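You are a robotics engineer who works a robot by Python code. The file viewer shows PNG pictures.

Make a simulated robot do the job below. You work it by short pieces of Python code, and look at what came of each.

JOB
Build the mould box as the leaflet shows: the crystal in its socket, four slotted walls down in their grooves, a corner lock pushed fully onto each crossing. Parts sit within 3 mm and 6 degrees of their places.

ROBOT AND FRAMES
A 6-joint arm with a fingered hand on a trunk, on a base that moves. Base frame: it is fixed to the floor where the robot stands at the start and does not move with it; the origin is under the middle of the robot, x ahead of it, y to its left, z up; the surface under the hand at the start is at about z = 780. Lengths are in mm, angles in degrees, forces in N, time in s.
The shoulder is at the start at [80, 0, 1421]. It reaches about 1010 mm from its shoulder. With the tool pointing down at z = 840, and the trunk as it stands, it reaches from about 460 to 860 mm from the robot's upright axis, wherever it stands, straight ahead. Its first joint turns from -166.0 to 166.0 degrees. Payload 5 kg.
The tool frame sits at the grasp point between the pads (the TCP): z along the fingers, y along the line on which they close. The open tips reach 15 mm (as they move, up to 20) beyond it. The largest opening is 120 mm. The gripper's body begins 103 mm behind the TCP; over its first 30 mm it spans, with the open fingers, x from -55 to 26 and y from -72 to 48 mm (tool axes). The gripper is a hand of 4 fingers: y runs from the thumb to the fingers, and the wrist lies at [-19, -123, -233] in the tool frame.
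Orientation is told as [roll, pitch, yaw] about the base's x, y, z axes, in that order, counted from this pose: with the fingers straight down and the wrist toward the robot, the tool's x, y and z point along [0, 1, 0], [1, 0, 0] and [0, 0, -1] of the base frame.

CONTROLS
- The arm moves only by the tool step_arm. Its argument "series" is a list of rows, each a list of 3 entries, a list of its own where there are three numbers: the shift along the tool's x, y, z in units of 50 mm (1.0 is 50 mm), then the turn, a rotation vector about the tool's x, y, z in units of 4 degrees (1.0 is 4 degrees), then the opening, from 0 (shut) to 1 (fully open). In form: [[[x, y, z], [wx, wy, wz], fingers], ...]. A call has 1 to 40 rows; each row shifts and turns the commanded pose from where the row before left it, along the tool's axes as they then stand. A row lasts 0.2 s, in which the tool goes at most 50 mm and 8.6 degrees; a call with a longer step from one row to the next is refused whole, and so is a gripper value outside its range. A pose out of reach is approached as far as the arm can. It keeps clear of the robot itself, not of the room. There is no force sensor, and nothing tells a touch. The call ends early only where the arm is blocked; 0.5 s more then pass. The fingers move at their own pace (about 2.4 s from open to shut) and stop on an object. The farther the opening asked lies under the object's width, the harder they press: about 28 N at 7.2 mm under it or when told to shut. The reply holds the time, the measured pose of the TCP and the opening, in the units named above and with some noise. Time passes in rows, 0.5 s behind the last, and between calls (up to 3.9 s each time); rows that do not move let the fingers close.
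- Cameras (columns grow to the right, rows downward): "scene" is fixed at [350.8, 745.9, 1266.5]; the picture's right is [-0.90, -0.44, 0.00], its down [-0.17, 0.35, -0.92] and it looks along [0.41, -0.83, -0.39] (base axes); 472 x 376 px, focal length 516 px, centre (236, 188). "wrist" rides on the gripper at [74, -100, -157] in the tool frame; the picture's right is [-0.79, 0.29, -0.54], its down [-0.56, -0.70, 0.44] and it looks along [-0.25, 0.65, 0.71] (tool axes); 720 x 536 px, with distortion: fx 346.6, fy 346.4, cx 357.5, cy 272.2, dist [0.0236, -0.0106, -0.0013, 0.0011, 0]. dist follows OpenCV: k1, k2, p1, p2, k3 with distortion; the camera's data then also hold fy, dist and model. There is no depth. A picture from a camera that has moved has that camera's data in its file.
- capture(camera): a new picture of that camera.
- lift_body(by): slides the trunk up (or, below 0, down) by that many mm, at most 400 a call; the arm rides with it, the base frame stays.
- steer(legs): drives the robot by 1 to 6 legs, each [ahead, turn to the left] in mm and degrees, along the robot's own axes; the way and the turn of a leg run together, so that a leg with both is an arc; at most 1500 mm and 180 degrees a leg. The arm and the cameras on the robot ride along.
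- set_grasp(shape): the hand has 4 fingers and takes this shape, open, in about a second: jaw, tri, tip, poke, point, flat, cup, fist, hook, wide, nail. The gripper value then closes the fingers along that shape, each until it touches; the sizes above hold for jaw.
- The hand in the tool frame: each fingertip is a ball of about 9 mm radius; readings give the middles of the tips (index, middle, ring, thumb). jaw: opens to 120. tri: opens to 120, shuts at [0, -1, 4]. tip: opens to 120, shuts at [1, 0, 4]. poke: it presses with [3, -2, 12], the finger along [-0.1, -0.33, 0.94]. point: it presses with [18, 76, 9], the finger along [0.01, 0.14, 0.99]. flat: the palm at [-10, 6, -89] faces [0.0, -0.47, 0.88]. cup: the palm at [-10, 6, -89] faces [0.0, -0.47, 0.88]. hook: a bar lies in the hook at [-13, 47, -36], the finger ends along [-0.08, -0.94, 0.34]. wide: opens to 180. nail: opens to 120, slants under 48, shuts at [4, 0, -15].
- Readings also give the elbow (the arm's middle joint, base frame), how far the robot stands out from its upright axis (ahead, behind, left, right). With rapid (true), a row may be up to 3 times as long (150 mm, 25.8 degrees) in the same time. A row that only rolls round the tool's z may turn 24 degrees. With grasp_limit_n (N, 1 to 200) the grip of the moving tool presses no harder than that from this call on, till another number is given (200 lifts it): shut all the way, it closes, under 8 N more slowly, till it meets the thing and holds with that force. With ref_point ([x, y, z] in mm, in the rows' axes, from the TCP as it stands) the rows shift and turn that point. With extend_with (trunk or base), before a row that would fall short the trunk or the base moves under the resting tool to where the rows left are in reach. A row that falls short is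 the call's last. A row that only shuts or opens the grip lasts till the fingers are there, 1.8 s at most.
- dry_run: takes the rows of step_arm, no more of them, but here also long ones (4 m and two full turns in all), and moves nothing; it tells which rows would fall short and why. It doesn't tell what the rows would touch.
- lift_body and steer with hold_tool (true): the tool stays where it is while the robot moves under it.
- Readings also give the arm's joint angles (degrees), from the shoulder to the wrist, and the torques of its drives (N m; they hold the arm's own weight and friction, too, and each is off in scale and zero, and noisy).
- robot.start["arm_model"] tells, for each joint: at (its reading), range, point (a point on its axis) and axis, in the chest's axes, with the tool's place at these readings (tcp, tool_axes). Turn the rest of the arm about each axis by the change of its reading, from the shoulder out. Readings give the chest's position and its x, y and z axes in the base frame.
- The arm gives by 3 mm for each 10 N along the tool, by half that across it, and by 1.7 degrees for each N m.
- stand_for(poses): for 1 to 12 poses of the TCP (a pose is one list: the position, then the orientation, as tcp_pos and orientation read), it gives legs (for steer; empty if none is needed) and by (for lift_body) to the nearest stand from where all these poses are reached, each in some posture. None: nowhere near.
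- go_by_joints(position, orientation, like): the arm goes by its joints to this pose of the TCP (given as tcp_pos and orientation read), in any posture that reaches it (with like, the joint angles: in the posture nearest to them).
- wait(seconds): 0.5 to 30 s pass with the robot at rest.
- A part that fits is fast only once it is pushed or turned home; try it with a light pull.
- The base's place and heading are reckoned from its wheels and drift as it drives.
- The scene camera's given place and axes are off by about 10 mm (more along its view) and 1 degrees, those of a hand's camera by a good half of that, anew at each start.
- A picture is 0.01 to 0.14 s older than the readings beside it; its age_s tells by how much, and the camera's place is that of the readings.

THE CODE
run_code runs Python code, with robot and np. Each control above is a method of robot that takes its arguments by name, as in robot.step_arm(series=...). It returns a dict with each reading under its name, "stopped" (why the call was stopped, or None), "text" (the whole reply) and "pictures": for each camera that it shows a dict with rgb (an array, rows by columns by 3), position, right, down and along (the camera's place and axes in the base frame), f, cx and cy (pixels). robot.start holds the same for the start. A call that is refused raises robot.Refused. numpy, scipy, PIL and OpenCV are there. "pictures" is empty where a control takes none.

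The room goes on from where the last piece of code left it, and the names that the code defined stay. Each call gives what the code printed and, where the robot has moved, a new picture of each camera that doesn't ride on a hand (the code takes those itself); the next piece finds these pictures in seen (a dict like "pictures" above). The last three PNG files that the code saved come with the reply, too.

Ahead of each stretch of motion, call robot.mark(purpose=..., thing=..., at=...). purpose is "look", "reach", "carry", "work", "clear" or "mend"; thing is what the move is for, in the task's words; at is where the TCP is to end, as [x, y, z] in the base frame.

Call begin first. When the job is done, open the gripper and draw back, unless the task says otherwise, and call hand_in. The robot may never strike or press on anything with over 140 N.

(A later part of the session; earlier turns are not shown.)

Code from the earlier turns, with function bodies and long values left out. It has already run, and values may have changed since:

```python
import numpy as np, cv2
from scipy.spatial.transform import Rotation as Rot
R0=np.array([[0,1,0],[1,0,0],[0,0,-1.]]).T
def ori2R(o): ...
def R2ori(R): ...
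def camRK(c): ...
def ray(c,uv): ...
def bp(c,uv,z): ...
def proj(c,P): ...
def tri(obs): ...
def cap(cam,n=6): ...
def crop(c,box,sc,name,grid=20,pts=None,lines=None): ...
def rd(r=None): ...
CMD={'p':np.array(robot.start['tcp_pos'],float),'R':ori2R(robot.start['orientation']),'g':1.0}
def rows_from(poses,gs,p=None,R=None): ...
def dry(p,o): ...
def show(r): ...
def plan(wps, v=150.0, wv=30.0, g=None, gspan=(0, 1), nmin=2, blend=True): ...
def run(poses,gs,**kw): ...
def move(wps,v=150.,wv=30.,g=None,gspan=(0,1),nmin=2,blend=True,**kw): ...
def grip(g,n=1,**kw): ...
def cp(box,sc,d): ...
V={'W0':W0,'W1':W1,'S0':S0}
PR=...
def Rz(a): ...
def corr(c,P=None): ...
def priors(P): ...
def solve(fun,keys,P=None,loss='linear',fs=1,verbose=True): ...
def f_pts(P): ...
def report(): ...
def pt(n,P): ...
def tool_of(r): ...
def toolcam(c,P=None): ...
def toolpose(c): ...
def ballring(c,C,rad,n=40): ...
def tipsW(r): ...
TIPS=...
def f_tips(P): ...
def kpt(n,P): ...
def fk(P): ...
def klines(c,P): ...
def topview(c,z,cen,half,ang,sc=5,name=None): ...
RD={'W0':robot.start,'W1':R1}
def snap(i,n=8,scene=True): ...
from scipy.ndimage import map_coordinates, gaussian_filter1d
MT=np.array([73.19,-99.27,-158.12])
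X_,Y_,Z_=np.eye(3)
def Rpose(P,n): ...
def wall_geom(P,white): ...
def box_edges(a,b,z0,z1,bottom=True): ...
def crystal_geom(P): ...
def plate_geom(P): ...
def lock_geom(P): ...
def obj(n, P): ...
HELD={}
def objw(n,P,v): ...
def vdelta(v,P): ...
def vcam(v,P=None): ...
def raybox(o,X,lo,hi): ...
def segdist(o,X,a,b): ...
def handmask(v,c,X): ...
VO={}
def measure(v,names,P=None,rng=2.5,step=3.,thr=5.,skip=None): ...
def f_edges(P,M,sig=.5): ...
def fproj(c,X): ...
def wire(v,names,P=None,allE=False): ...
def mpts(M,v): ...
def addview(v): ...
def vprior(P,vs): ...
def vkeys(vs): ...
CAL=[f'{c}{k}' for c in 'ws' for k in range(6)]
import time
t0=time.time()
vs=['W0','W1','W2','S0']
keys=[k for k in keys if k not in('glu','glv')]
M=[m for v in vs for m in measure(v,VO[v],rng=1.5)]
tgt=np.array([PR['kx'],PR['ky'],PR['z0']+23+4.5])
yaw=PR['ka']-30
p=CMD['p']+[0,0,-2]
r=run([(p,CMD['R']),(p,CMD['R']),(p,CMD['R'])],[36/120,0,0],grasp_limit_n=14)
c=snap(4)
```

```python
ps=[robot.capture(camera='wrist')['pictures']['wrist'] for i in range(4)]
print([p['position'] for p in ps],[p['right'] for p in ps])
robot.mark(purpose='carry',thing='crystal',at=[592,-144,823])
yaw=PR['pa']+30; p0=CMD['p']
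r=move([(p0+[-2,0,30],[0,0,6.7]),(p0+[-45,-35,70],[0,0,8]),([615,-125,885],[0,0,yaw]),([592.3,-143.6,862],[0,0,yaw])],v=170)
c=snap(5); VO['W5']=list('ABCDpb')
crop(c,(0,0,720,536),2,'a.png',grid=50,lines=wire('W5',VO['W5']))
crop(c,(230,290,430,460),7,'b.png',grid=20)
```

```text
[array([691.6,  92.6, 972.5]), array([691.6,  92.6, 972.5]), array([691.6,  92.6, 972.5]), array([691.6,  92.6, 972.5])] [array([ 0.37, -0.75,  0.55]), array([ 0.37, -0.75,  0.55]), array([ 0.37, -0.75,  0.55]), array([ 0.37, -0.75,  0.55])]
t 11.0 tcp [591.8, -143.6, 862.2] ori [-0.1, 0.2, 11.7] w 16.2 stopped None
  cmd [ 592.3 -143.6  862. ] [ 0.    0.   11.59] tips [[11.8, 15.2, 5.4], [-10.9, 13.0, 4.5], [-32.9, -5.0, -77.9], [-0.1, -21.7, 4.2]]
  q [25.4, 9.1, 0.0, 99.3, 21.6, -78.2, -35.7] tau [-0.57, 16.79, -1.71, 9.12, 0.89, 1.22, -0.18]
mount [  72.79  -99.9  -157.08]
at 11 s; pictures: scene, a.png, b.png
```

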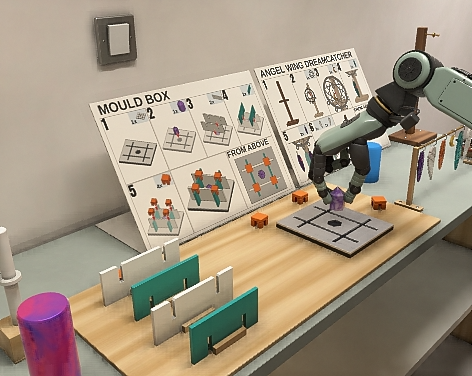

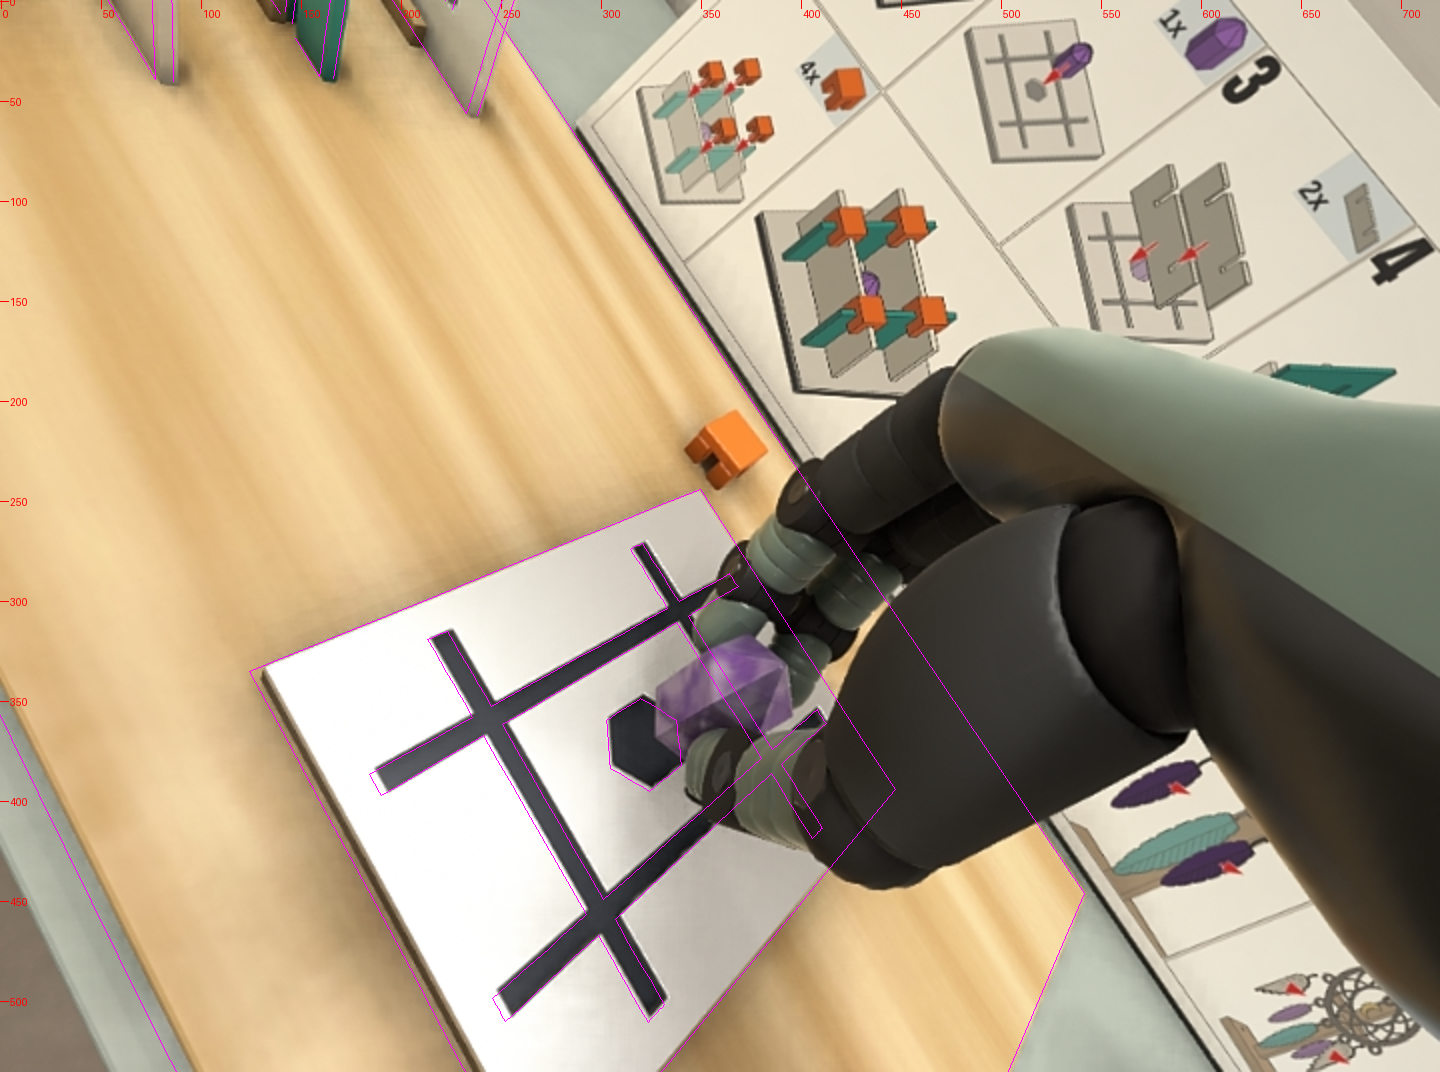

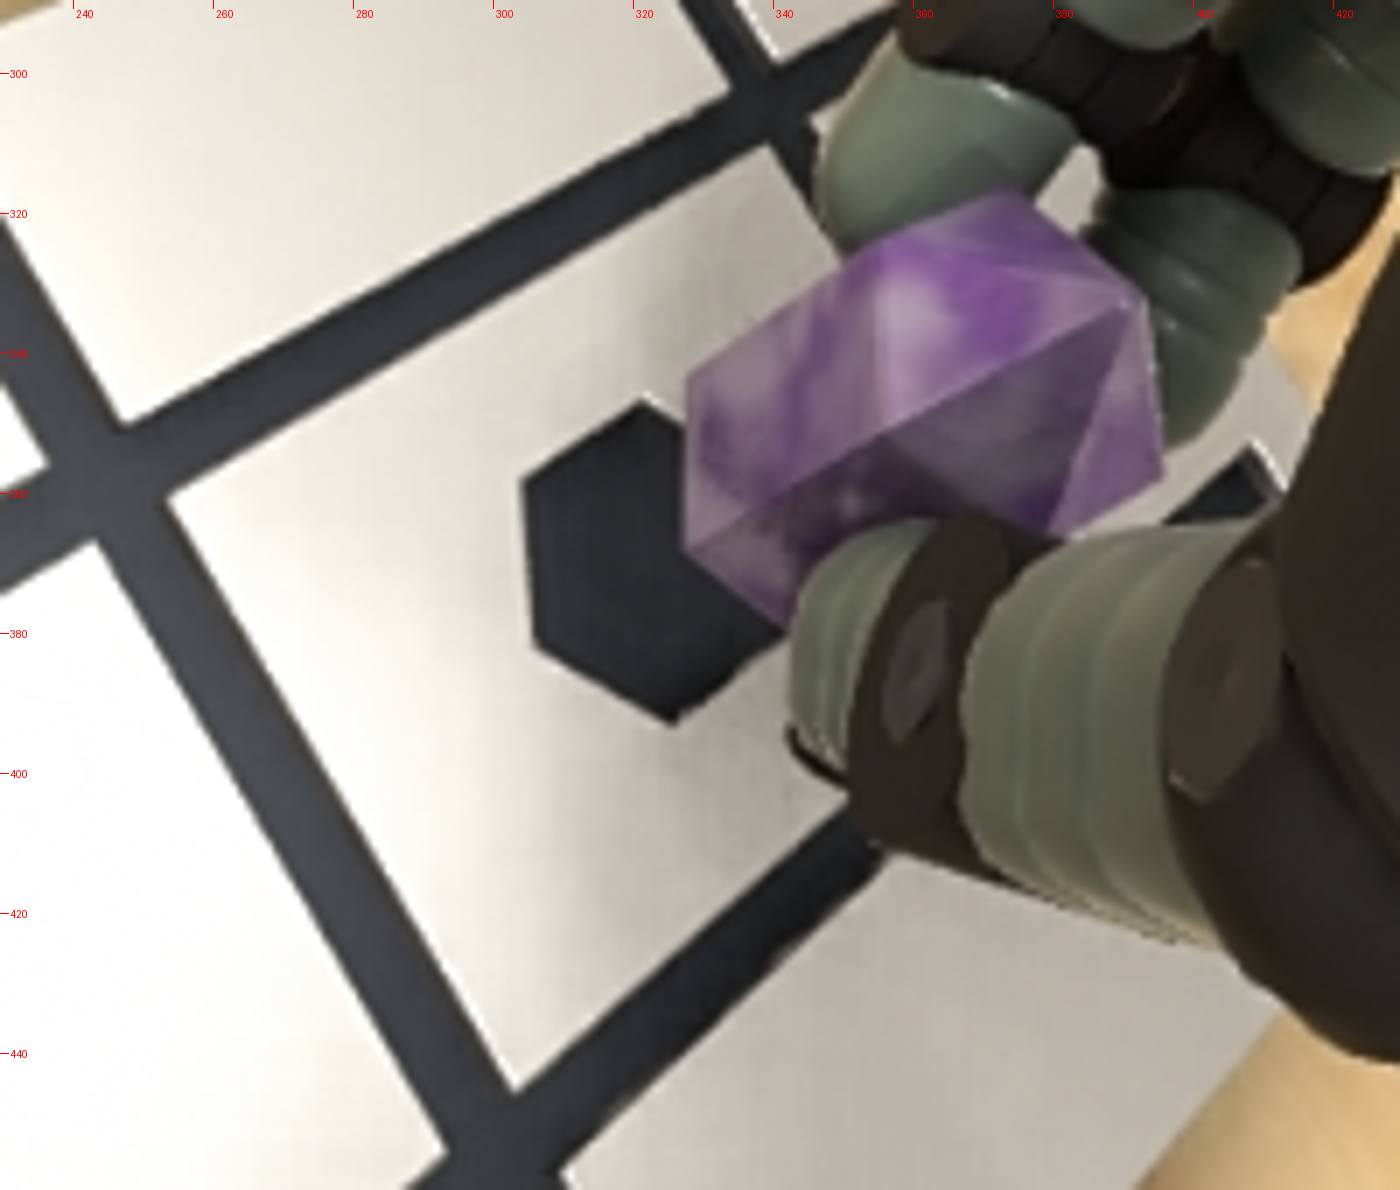

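```python
for v in ['W3','W4','W5']: addview(v)
PR.update(pu=174)
VO['W4']=list('ABCDpb')
vs=['W0','W1','W2','W3','W5','S0']
base=['z0','H','T','Lw','Lt','sw','gu','gv','pu','pv','ph','gw','glu','glv','hr','bu','bv','kr','kh','kH','tz']+[n+k for n in 'ABCDkpb' for k in 'xya']
def dimprior(P): return np.array([(P['glu']-152)/3,(P['glv']-127)/3])
def rackskip(n,Xl): return (np.abs(Xl[:,1])<32)&(Xl[:,2]<10) if n in 'ABCD' else np.zeros(len(Xl),bool)
def fitall(vs,keys,rngs,new=(),sub=1,extra=lambda P:[]):
    for i,rng in enumerate(rngs):
        M=[m for v in vs for m in measure(v,VO[v],rng=rng if v in new else 1.5,skip=rackskip,step=4.)]
        s=solve(lambda P:np.r_[f_edges(P,M,1.),f_tips(P),priors(P),vprior(P,vs),dimprior(P),extra(P)],keys+vkeys(vs),loss='soft_l1',fs=.5,verbose=i==len(rngs)-1)
    print(' | '.join(f"{m[0]}{m[1]} {len(m[2])} {np.median(abs(f_edges(PR,[m],1))):.2f}" for m in M))
    return M
M=fitall(vs,CAL+base,(5,2),new=['W5'])
crop(V['W5'],(110,230,430,536),4.5,'a.png',grid=20,lines=wire('W5','p'))
im=topview(vcam('W5'),PR['z0']+PR['ph'],(PR['px'],PR['py']),95,PR['pa'],7,'b.png')
```

```text
rms 0.33 2667 w0=-6.73(1.09) w1=1.19(0.95) w2=4.64(1.70) w3=0.19(0.07) w4=-0.55(0.08) w5=0.03(0.07) s0=0.29(1.36) s1=-5.89(2.00) s2=-4.03(1.77) s3=-0.71(0.09) s4=-0.83(0.09) s5=0.71(0.07) z0=788.39(1.93) H=59.52(0.20) T=5.91(0.04) Lw=149.47(0.32) Lt=124.39(0.41) sw=6.76(0.17) gu=83.81(0.23) gv=65.44(0.31) pu=177.16(0.44) pv=149.55(0.38) ph=11.86(0.48) gw=6.75(0.31) glu=151.08(0.61) glv=127.00(3.00) hr=15.53(0.28) bu=303.91(0.44) bv=695.44(1.04) kr=15.04(0.34) kh=31.09(0.96) kH=45.90(4.50) tz=-0.31(1.66) Ax=815.01(0.81) Ay=181.87(0.78) Aa=-18.28(0.09) Bx=753.31(0.80) By=202.07(0.79) Ba=-18.23(0.10) Cx=691.69(0.81) Cy=222.30(0.79) Ca=-18.23(0.15) Dx=629.94(0.82) Dy=242.89(0.84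) Da=-18.12(0.23) kx=800.49(0.89) ky=31.84(0.81) ka=35.33(2.01) px=593.04(0.86) py=-142.87(0.76) pa=-18.22(0.11) bx=661.49(0.82) by=7.40(0.80) ba=-18.32(0.07) W0_0=-0.08(0.34) W0_1=-0.00(0.29) W0_2=0.11(0.38) W0_3=-0.01(0.06) W0_4=0.01(0.06) W0_5=-0.04(0.10) W1_0=-0.03(0.27) W1_1=-0.44(0.50) W1_2=-0.55(0.34) W1_3=0.01(0.05) W1_4=0.01(0.05) W1_5=-0.00(0.05) W2_0=1.10(0.27) W2_1=0.40(0.48) W2_2=-0.02(0.23) W2_3=-0.01(0.06) W2_4=0.03(0.06) W2_5=0.06(0.07) W3_0=-0.05(0.27) W3_1=-0.36(0.49) W3_2=0.02(0.22) W3_3=-0.01(0.05) W3_4=-0.02(0.05) W3_5=-0.05(0.07) W5_0=-0.02(0.28) W5_1=0.13(0.43) W5_2=0.13(0.35) W5_3=0.18(0.11) W5_4=-0.06(0.10) W5_5=0.09(0.08)
W0A 34 0.23 | W0B 40 0.21 | W0C 40 0.16 | W0D 33 0.11 | W0b 79 0.14 | W1A 142 0.13 | W1B 118 0.08 | W1C 65 0.08 | W1D 2 0.19 | W1k 18 0.29 | W1p 45 0.12 | W1b 103 0.07 | W2A 188 0.13 | W2B 106 0.11 | W2k 20 0.12 | W2b 98 0.05 | W3A 222 0.12 | W3B 118 0.12 | W3k 21 0.09 | W3b 97 0.10 | W5A 32 0.18 | W5B 22 0.11 | W5C 28 0.07 | W5p 282 0.12 | W5b 110 0.08 | S0A 58 0.13 | S0B 63 0.11 | S0C 63 0.13 | S0D 71 0.14 | S0k 9 0.18 | S0p 96 0.33 | S0b 167 0.10
at 11 s; pictures: a.png, b.png
```

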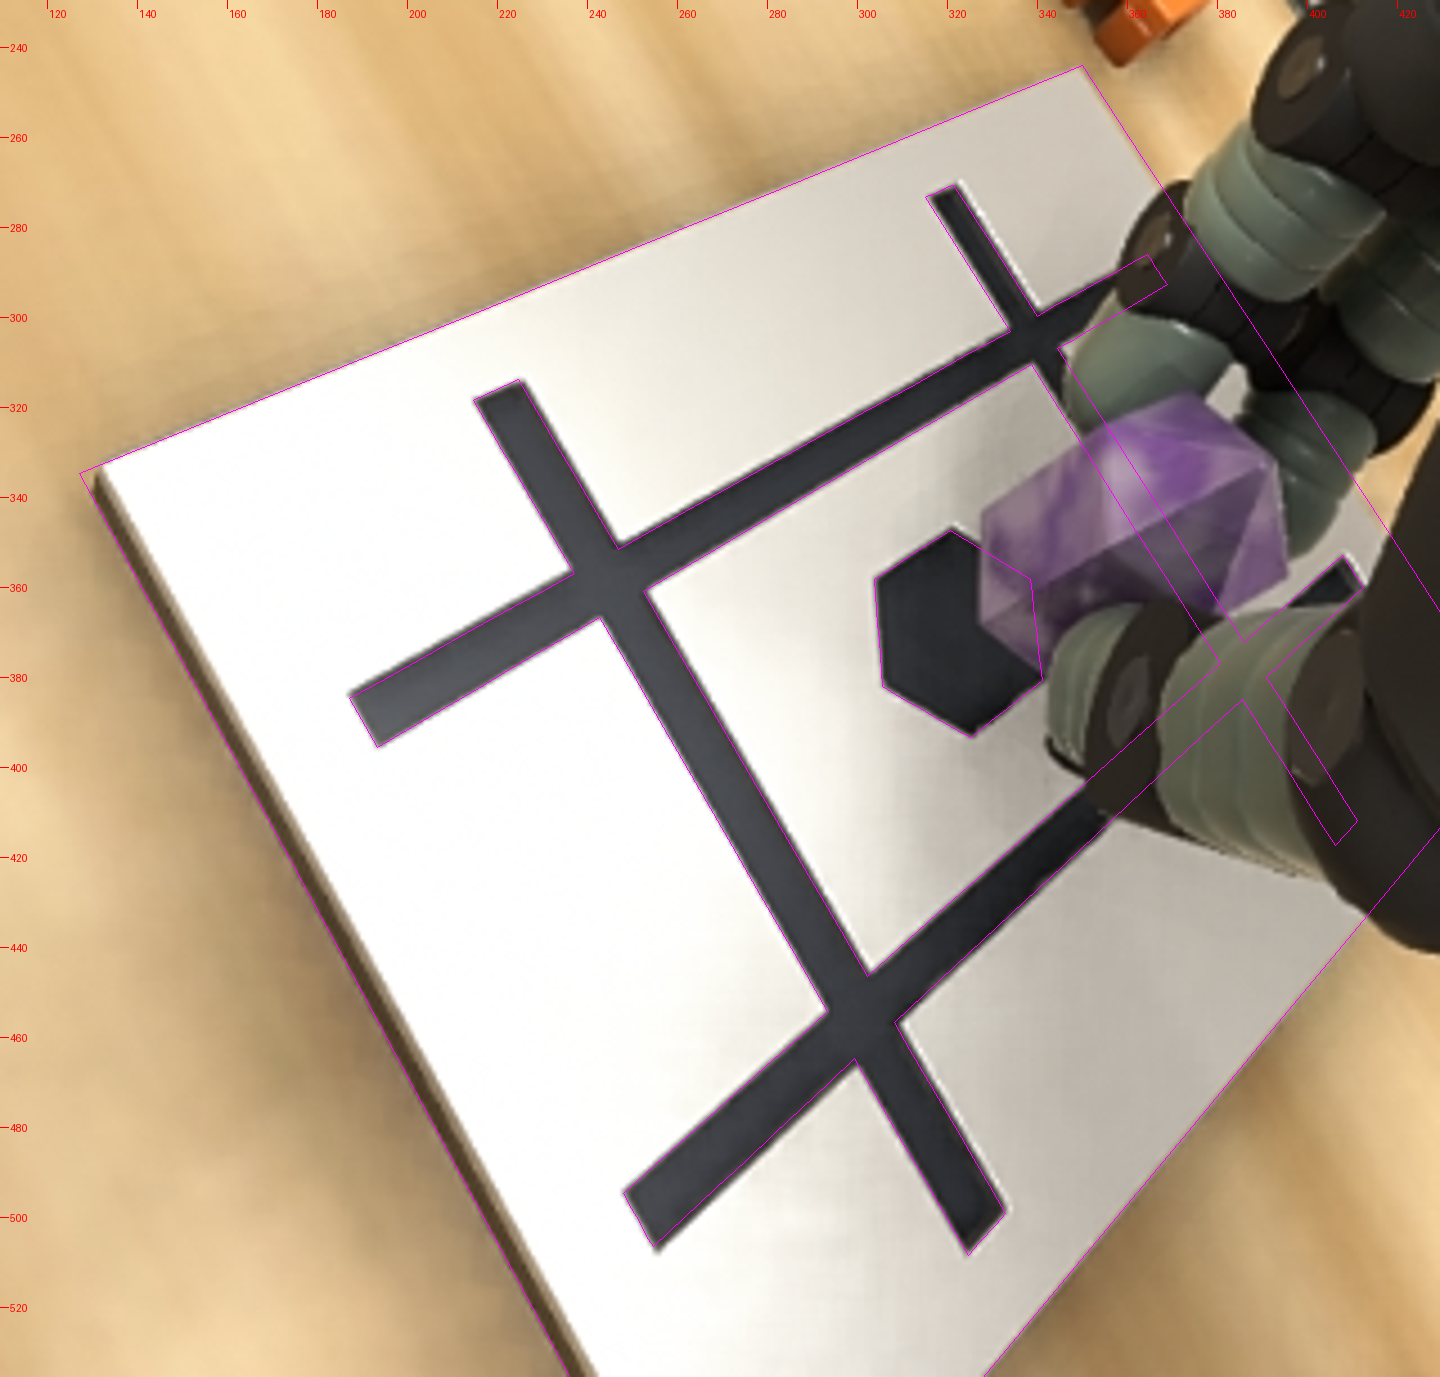

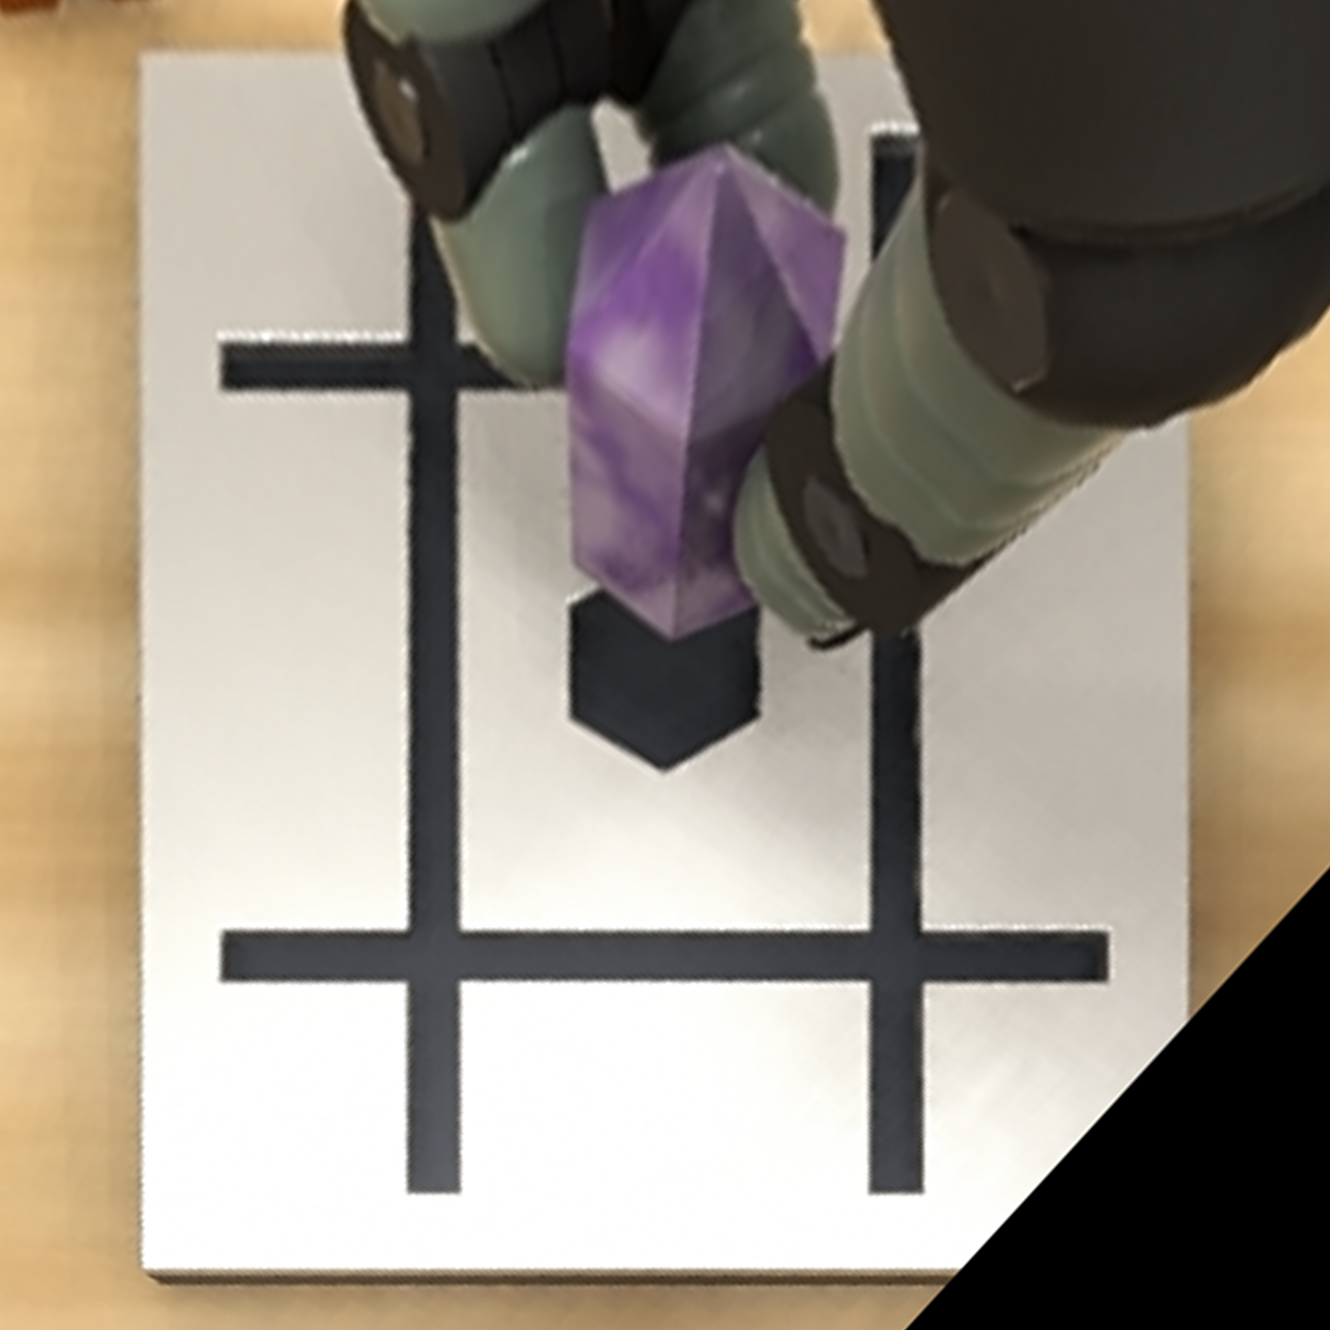

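```python
def plate_geom(P):
    E=[e+('sil',) for e in box_edges(P['pu']/2,P['pv']/2,0,0,False)]; w=P['gw']/2; a=P['gu']/2; b=P['gv']/2; la=P['glu']/2; lb=P['glv']/2; gd=P['gd']
    def add(p,q,n):
        E.append(((*p,0),(*q,0),Z_,n,'sil')); E.append(((*p,-gd),(*q,-gd),n,n))
    for s in (-1,1):
        for t in (-1,1):
            for p,q in [(-la,-a-w),(-a+w,a-w),(a+w,la)]: add((p,s*b+t*w),(q,s*b+t*w),-t*Y_)
            for p,q in [(-lb,-b-w),(-b+w,b-w),(b+w,lb)]: add((s*a+t*w,p),(s*a+t*w,q),-t*X_)
            add((t*la,s*b-w),(t*la,s*b+w),-t*X_); add((s*a-w,t*lb),(s*a+w,t*lb),-t*Y_)
    r=P['hr']
    for i in range(6):
        add((r*np.cos(i*np.pi/3),r*np.sin(i*np.pi/3)),(r*np.cos((i+1)*np.pi/3),r*np.sin((i+1)*np.pi/3)),-np.array([np.cos((i+.5)*np.pi/3),np.sin((i+.5)*np.pi/3),0]))
    return E,[((-P['pu']/2,-P['pv']/2,-P['ph']),(P['pu']/2,P['pv']/2,0))]
def crystal_geom(P):
    E=[];r=P['kr'];h=P['kh'];H=P['kH'];ap=r*np.cos(np.pi/6)
    v=lambda i,z:(r*np.cos(i*np.pi/3),r*np.sin(i*np.pi/3),z)
    n=lambda i:np.array([np.cos((i+.5)*np.pi/3),np.sin((i+.5)*np.pi/3),0])
    m=lambda i:(n(i)*(H-h)+Z_*ap)/np.hypot(H-h,ap)
    for i in range(6):
        E+=[(v(i,0),v(i+1,0),n(i),-Z_),(v(i,0),v(i,h),n(i-1),n(i)),(v(i,h),v(i+1,h),n(i),m(i),'sil'),(v(i,h),(0,0,H),m(i-1),m(i))]
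    return E,[((-r,-r,0),(r,r,h+4))]
def vprior(P,vs): return np.array([P[f'{v}_{k}']/(.6 if k<3 else .1) for v in vs for k in range(6) if v[0]=='W'])
PR.update(gd=1.,pu=173.5,k1x=1.,k1y=1.,k1z=-26.5,k1a=29.,k1rx=0.,k1ry=0.)
HELD['W5']={'k1'};HELD['S5']={'k1'};VO['W5']=list('ABCDpb')+['k1'];VO['S5']=['k1']
hk=['k1'+k for k in ['x','y','z','a','rx','ry']]
for rng in (4,2.5,1.5):
    M=measure('W5',['k1'],rng=rng,step=2)
    solve(lambda P:np.r_[f_edges(P,M,1.),(P['k1z']+26.5)/1.],hk,loss='soft_l1',fs=.5)
vs=['W0','W1','W2','W3','W5','S0','S5']
M=fitall(vs,CAL+base+['gd']+hk,(1.5,1.5),extra=lambda P:[(P['k1z']-(P['z0']-814.6))/1.])
crop(V['W5'],(290,300,410,410),10,'a.png',grid=20,lines=wire('W5',['p','k1']),pts=mpts(M,'W5'))
crop(V['S5'],(300,165,380,245),12,'b.png',grid=20,lines=wire('S5',['p','k1']))
def relpose(n,v):
    _,_,R,t=objw(n,PR,v); _,_,Rp,tp=obj('p',PR)
    return Rp.T@(t-tp),Rot.from_matrix(Rp.T@R).as_euler('xyz',degrees=True)
print(relpose('k1','W5'))
```

```text
rms 1.29 105 k1x=-1.34(0.65) k1y=1.87(0.36) k1z=-26.35(0.99) k1a=22.34(1.32) k1rx=0.82(0.74) k1ry=2.44(0.57)
rms 0.39 111 k1x=-1.35(0.60) k1y=1.85(0.34) k1z=-26.28(1.00) k1a=21.99(0.96) k1rx=0.52(0.70) k1ry=2.49(0.50)
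rms 0.31 110 k1x=-1.33(0.59) k1y=1.86(0.34) k1z=-26.29(1.00) k1a=22.09(0.95) k1rx=0.49(0.69) k1ry=2.48(0.50)
rms 0.29 2881 w0=-6.88(1.14) w1=1.11(0.99) w2=4.36(1.86) w3=0.17(0.09) w4=-0.56(0.10) w5=0.01(0.10) s0=0.50(1.53) s1=-5.91(1.97) s2=-4.14(2.19) s3=-0.70(0.08) s4=-0.84(0.11) s5=0.69(0.08) z0=788.62(2.00) H=59.51(0.23) T=5.91(0.04) Lw=149.40(0.40) Lt=124.38(0.45) sw=6.75(0.17) gu=83.76(0.25) gv=65.75(0.22) pu=172.55(1.07) pv=148.52(0.49) ph=13.08(0.46) gw=7.54(0.14) glu=151.49(0.61) glv=126.46(0.67) hr=15.87(0.23) bu=303.86(0.66) bv=695.25(1.55) kr=15.15(0.16) kh=30.87(0.55) kH=46.07(0.53) tz=-0.30(1.64) Ax=814.68(0.96) Ay=181.91(1.03) Aa=-18.26(0.12) Bx=753.02(0.93) By=202.11(1.03) Ba=-18.21(0.13) Cx=691.38(0.91) Cy=222.28(1.05) Ca=-18.20(0.16) Dx=629.62(0.92) Dy=242.89(1.10) Da=-18.09(0.24) kx=800.32(1.00) ky=31.89(1.09) ka=35.03(0.92) px=592.77(1.02) py=-142.34(1.31) pa=-18.25(0.13) bx=661.27(0.93) by=7.46(1.13) ba=-18.29(0.11) gd=0.78(0.37) k1x=-1.73(1.06) k1y=1.98(0.96) k1z=-25.80(2.10) k1a=21.57(1.35) k1rx=-0.02(0.86) k1ry=2.33(0.75) W0_0=-0.16(0.63) W0_1=-0.02(0.55) W0_2=0.49(0.89) W0_3=-0.01(0.09) W0_4=0.02(0.09) W0_5=-0.08(0.12) W1_0=-0.09(0.45) W1_1=-0.71(0.63) W1_2=-0.44(0.45) W1_3=0.02(0.07) W1_4=0.01(0.08) W1_5=0.01(0.07) W2_0=1.11(0.43) W2_1=0.30(0.63) W2_2=0.06(0.39) W2_3=-0.02(0.08) W2_4=0.03(0.08) W2_5=0.07(0.08) W3_0=-0.07(0.43) W3_1=-0.48(0.64) W3_2=0.10(0.38) W3_3=-0.01(0.07) W3_4=-0.03(0.08) W3_5=-0.05(0.08) W5_0=0.00(0.50) W5_1=0.46(0.96) W5_2=0.05(0.43) W5_3=0.11(0.11) W5_4=-0.15(0.13) W5_5=0.04(0.08)
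W0A 34 0.20 | W0B 40 0.20 | W0C 40 0.17 | W0D 32 0.11 | W0b 80 0.09 | W1A 142 0.12 | W1B 118 0.07 | W1C 65 0.09 | W1D 2 0.21 | W1k 36 0.34 | W1p 49 0.10 | W1b 100 0.07 | W2A 188 0.12 | W2B 106 0.10 | W2k 51 0.29 | W2b 93 0.05 | W3A 221 0.12 | W3B 117 0.11 | W3k 67 0.21 | W3b 94 0.07 | W5A 33 0.15 | W5B 23 0.10 | W5C 26 0.07 | W5p 344 0.13 | W5b 108 0.07 | W5k1 51 0.12 | S0A 57 0.12 | S0B 63 0.15 | S0C 63 0.13 | S0D 71 0.15 | S0k 15 0.22 | S0p 99 0.08 | S0b 165 0.09 | S5k1 10 0.15
(array([-3.11, -0.53, 33.94]), array([-0.03,  2.16, 51.5 ]))
at 11 s; pictures: a.png, b.png
```

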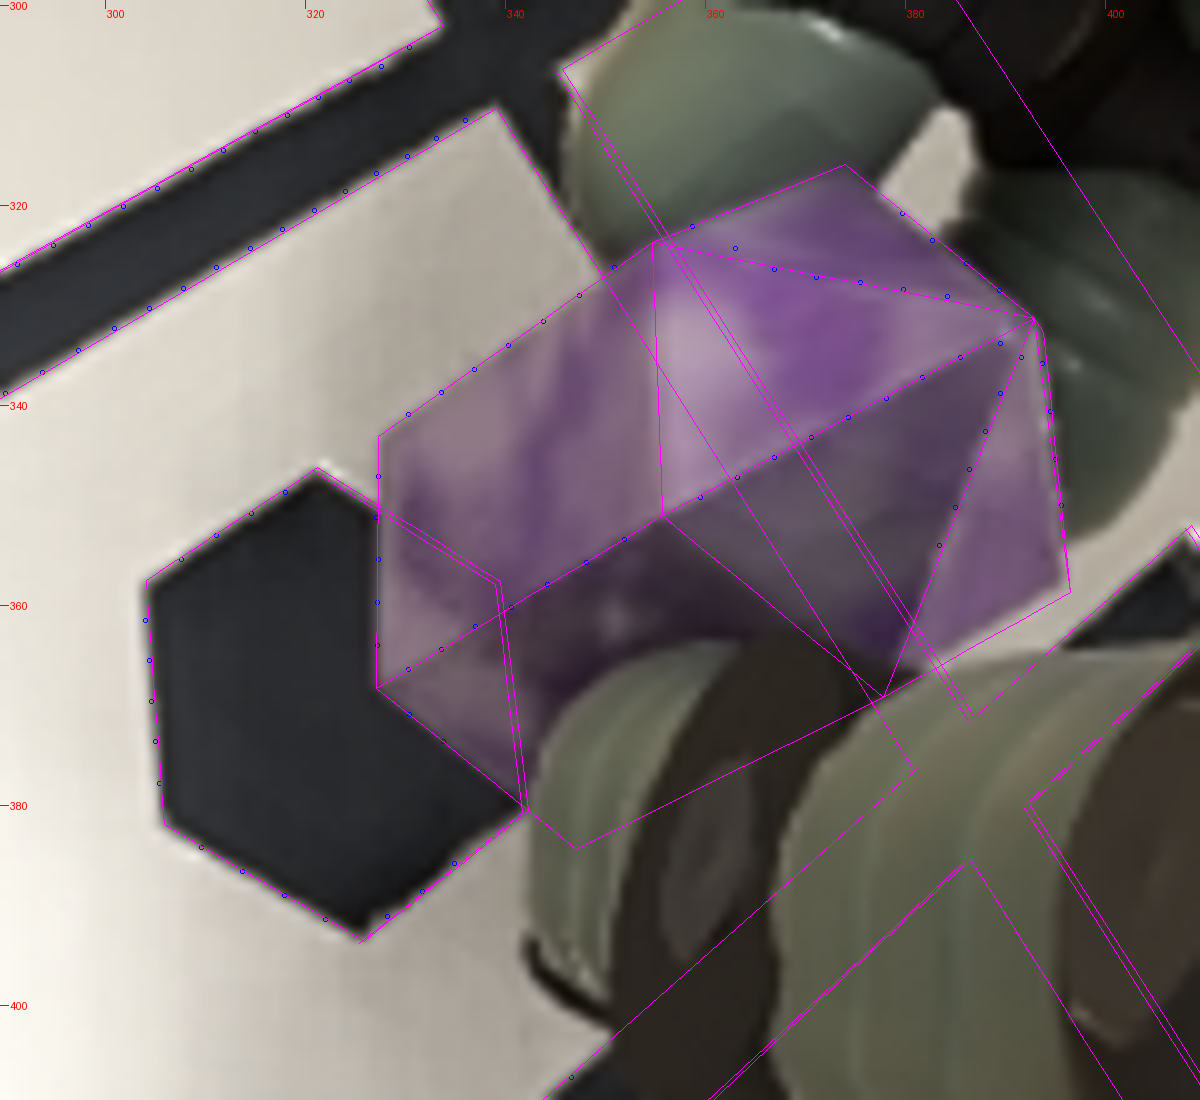

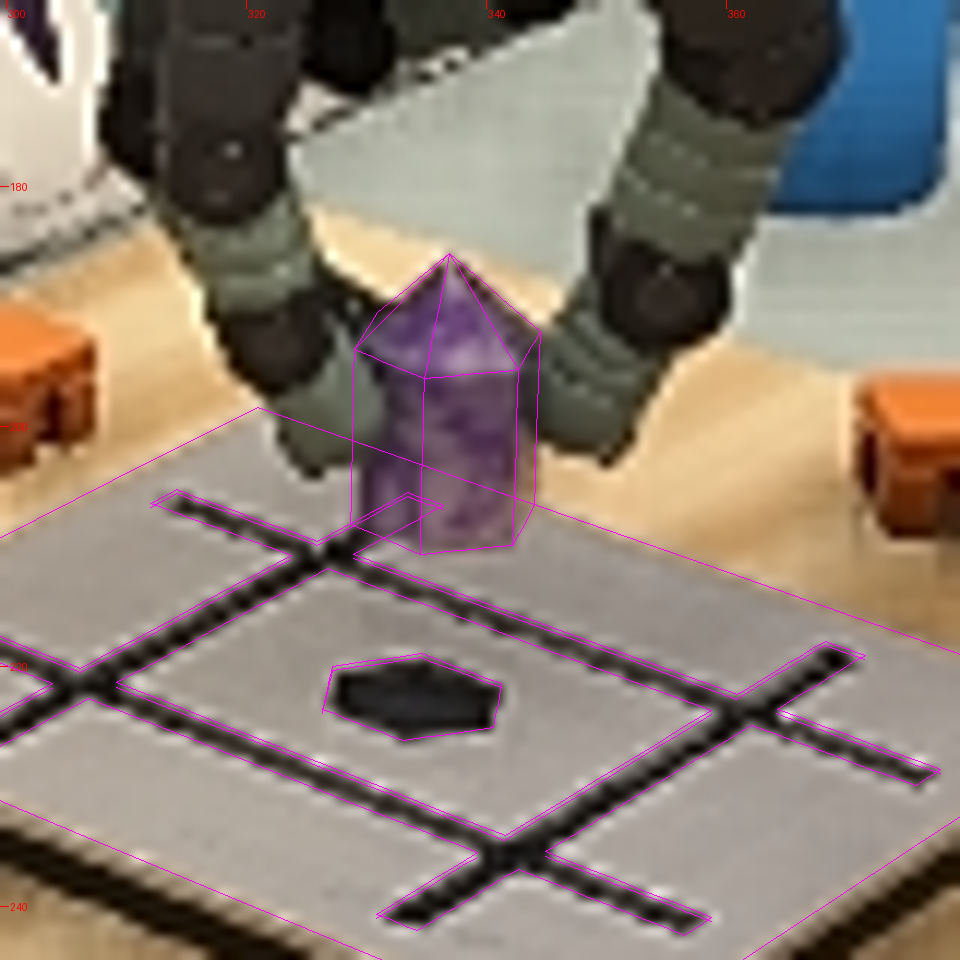

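```python
def target_cmd(n,v,pos,yaw,rot=1.0):
    _,_,R,t=objw(n,PR,v); _,_,Rp,tp=obj('p',PR)
    Rt=Rp@Rz(yaw); tt=tp+Rp@np.array(pos,float)
    D=Rot.from_rotvec(Rot.from_matrix(Rt@R.T).as_rotvec()*rot).as_matrix()
    return tt+D@(CMD['p']-t),D@CMD['R']
def fit_held(i,n,others=('p',),rngs=(4,2.5,1.5),prior=None,scene=True,hs=(1.5,1.5,1.5,2,2,2),skip=None,verbose=True):
    w,s_=f'W{i}',f'S{i}'; addview(w); HELD[w]={n};HELD[s_]={n}; VO[w]=list(others)+[n]; VO[s_]=list(others)+[n]
    hk=[n+k for k in ['x','y','z','a','rx','ry']]; h0=np.array([PR[k] for k in hk]) if prior is None else np.array(prior)
    for j,rng in enumerate(rngs):
        M=measure(w,VO[w],rng=rng,step=2.5,skip=skip)+(measure(s_,[n],rng=min(rng,1.5),step=1.5,skip=skip) if scene and j>0 else [])
        solve(lambda P:np.r_[f_edges(P,M,.5),vprior(P,[w]),(np.array([P[k] for k in hk])-h0)/np.array(hs)],hk+vkeys([w]),loss='soft_l1',fs=1,verbose=verbose and j==len(rngs)-1)
    print(' | '.join(f"{m[0]}{m[1]} {len(m[2])} {np.median(abs(f_edges(PR,[m],1))):.2f}" for m in M))
    print('in plate frame',*relpose(n,w))
    return M
p,R=target_cmd('k1','W5',(0,0,4),60)
r=move([(p+[0,0,8],R),(p,R)],v=40,wv=12)
c=snap(6)
M=fit_held(6,'k1',hs=(1,1,.7,2,2,2))
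crop(V['W6'],(290,300,410,410),10,'a.png',grid=20,lines=wire('W6',['p','k1']),pts=mpts(M,'W6'))
crop(V['S6'],(300,175,380,255),12,'b.png',grid=20,lines=wire('S6',['p','k1']))
```

```text
t 12.6 tcp [594.8, -144.9, 833.7] ori [0.8, -2.2, 19.9] w 16.5 stopped None
  cmd [ 594.92 -144.33  832.09] [ 0.83 -2.   20.08] tips [[11.2, 15.7, 5.2], [-10.9, 13.0, 4.5], [-32.9, -5.0, -77.9], [-0.1, -21.7, 4.2]]
  q [27.9, 10.3, 0.0, 91.9, 29.4, -75.9, -48.0] tau [-1.04, 16.81, -2.43, 9.47, 1.25, 1.23, -0.19]
mount [  72.63  -99.53 -157.14]
rms 0.52 663 k1x=-1.70(0.19) k1y=1.83(0.13) k1z=-25.78(0.26) k1a=21.02(0.50) k1rx=0.14(0.27) k1ry=1.88(0.24) W6_0=0.63(0.04) W6_1=0.79(0.05) W6_2=-0.15(0.06) W6_3=0.07(0.06) W6_4=0.06(0.05) W6_5=0.10(0.03)
W6p 528 0.11 | W6k1 89 0.17 | S6k1 34 0.25
in plate frame [1.31 0.35 5.08] [ 0.26 -0.59 59.28]
at 13 s; pictures: scene, a.png, b.png
```

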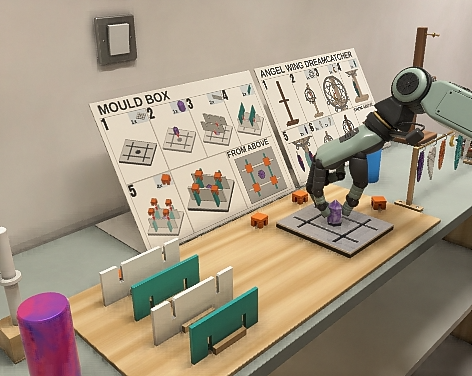

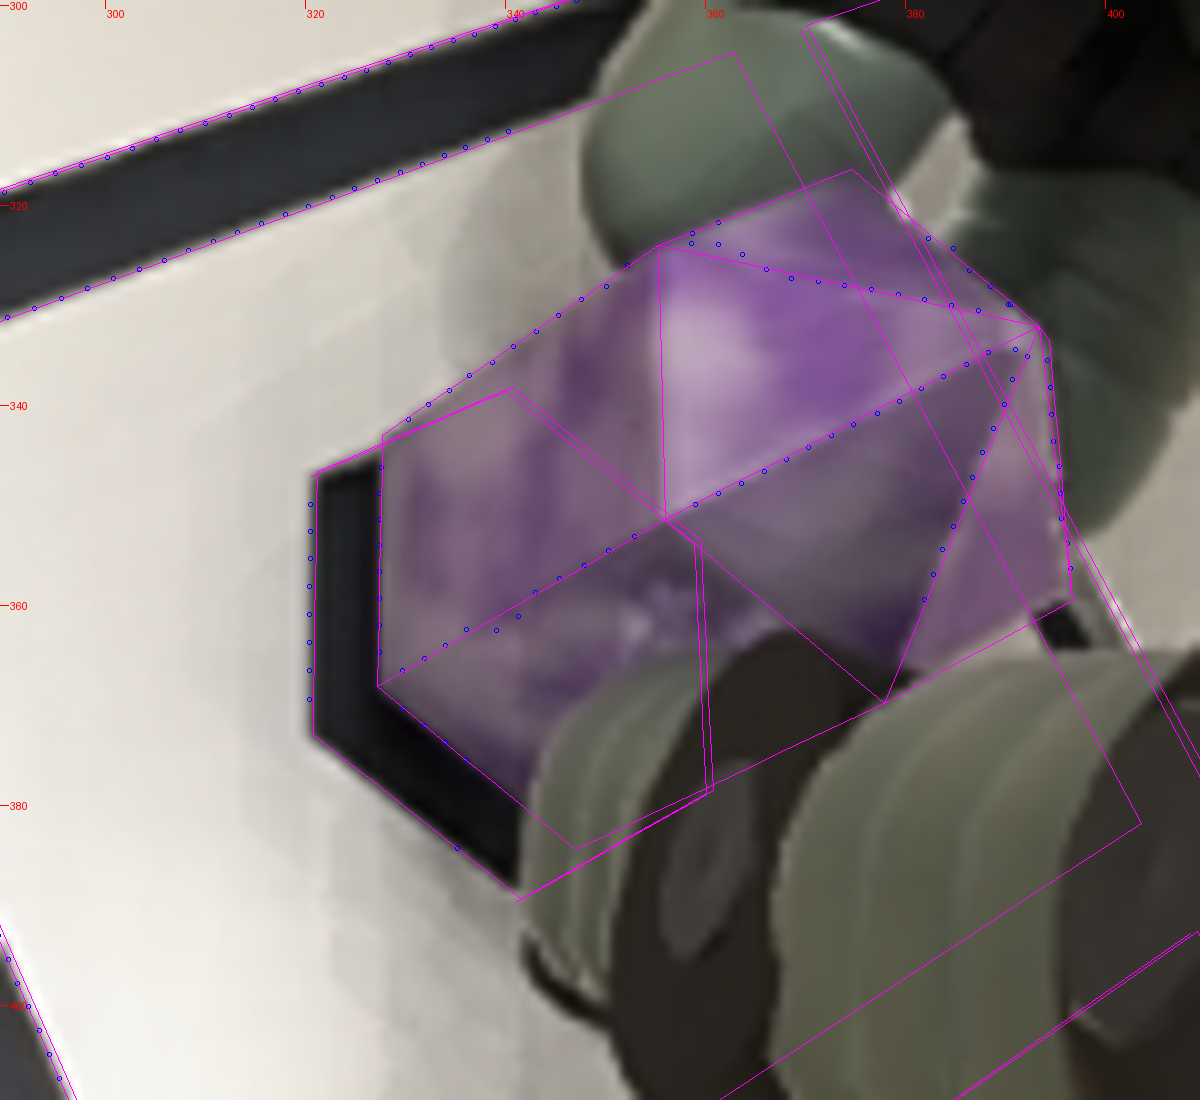

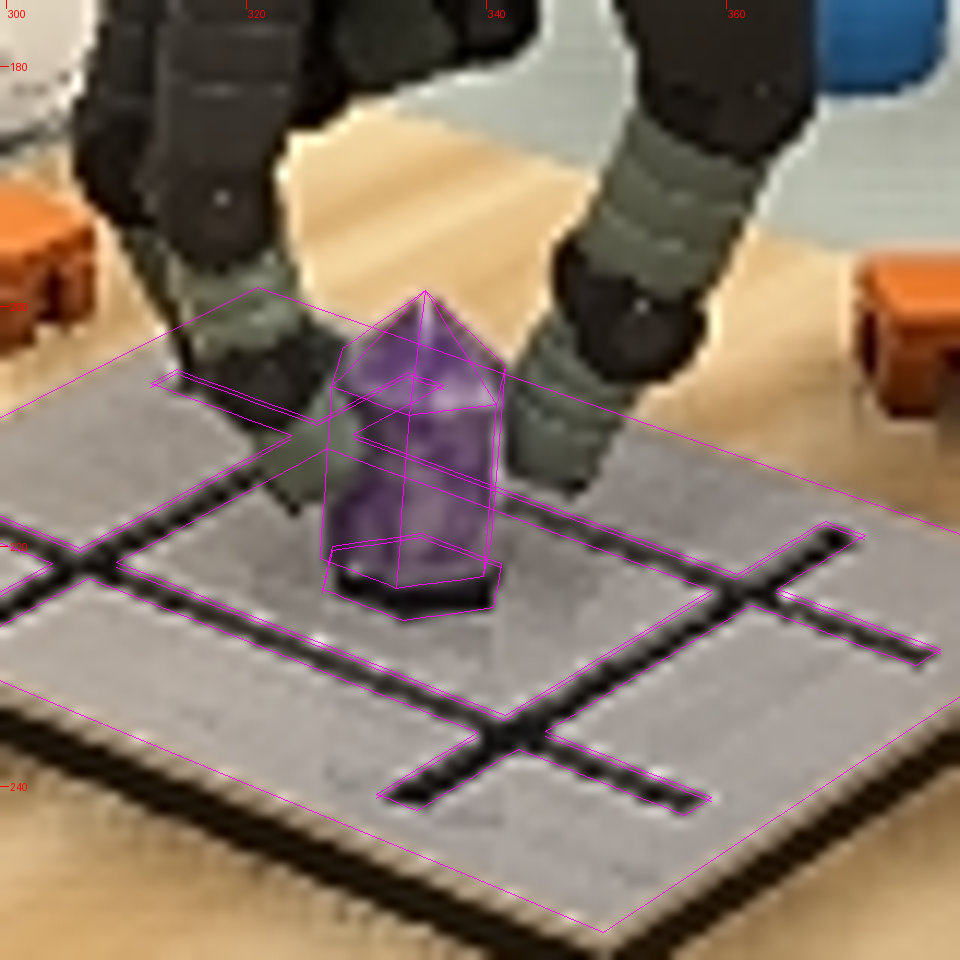

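```python
p,R=target_cmd('k1','W6',(0,0,2.5),60)
r=move([(p,R),(p+[0,0,-5.5],R)],v=10,wv=5)
c=snap(7)
M=fit_held(7,'k1',hs=(1,1,1.5,2,2,2))
crop(V['W7'],(290,300,410,410),10,'a.png',grid=20,lines=wire('W7',['p','k1']),pts=mpts(M,'W7'))
crop(V['W7'],(290,300,410,410),10,'b.png',grid=20)
```

```text
t 14.2 tcp [592.6, -145.0, 827.8] ori [0.1, -1.7, 20.9] w 17.3 stopped None
  cmd [ 593.71 -143.99  824.02] [ 0.37 -1.54 20.81] tips [[11.2, 15.7, 5.2], [-10.9, 13.0, 4.5], [-32.9, -5.0, -77.9], [-0.6, -21.6, 2.9]]
  q [27.8, 10.3, 0.0, 91.1, 29.2, -75.5, -49.5] tau [-0.81, 14.0, -1.84, 6.97, 0.42, 0.55, -0.19]
mount [  73.03  -99.58 -157.2 ]
rms 0.63 648 k1x=-2.83(0.21) k1y=3.08(0.17) k1z=-25.26(0.30) k1a=20.92(0.52) k1rx=2.31(0.34) k1ry=3.53(0.28) W7_0=1.55(0.04) W7_1=0.33(0.04) W7_2=-0.11(0.06) W7_3=0.17(0.07) W7_4=0.05(0.05) W7_5=0.07(0.03)
W7p 512 0.12 | W7k1 92 0.34 | S7k1 32 0.32
in plate frame [-1.28 -0.2   0.07] [ 1.92  1.61 60.2 ]
at 14 s; pictures: scene, a.png, b.png
```

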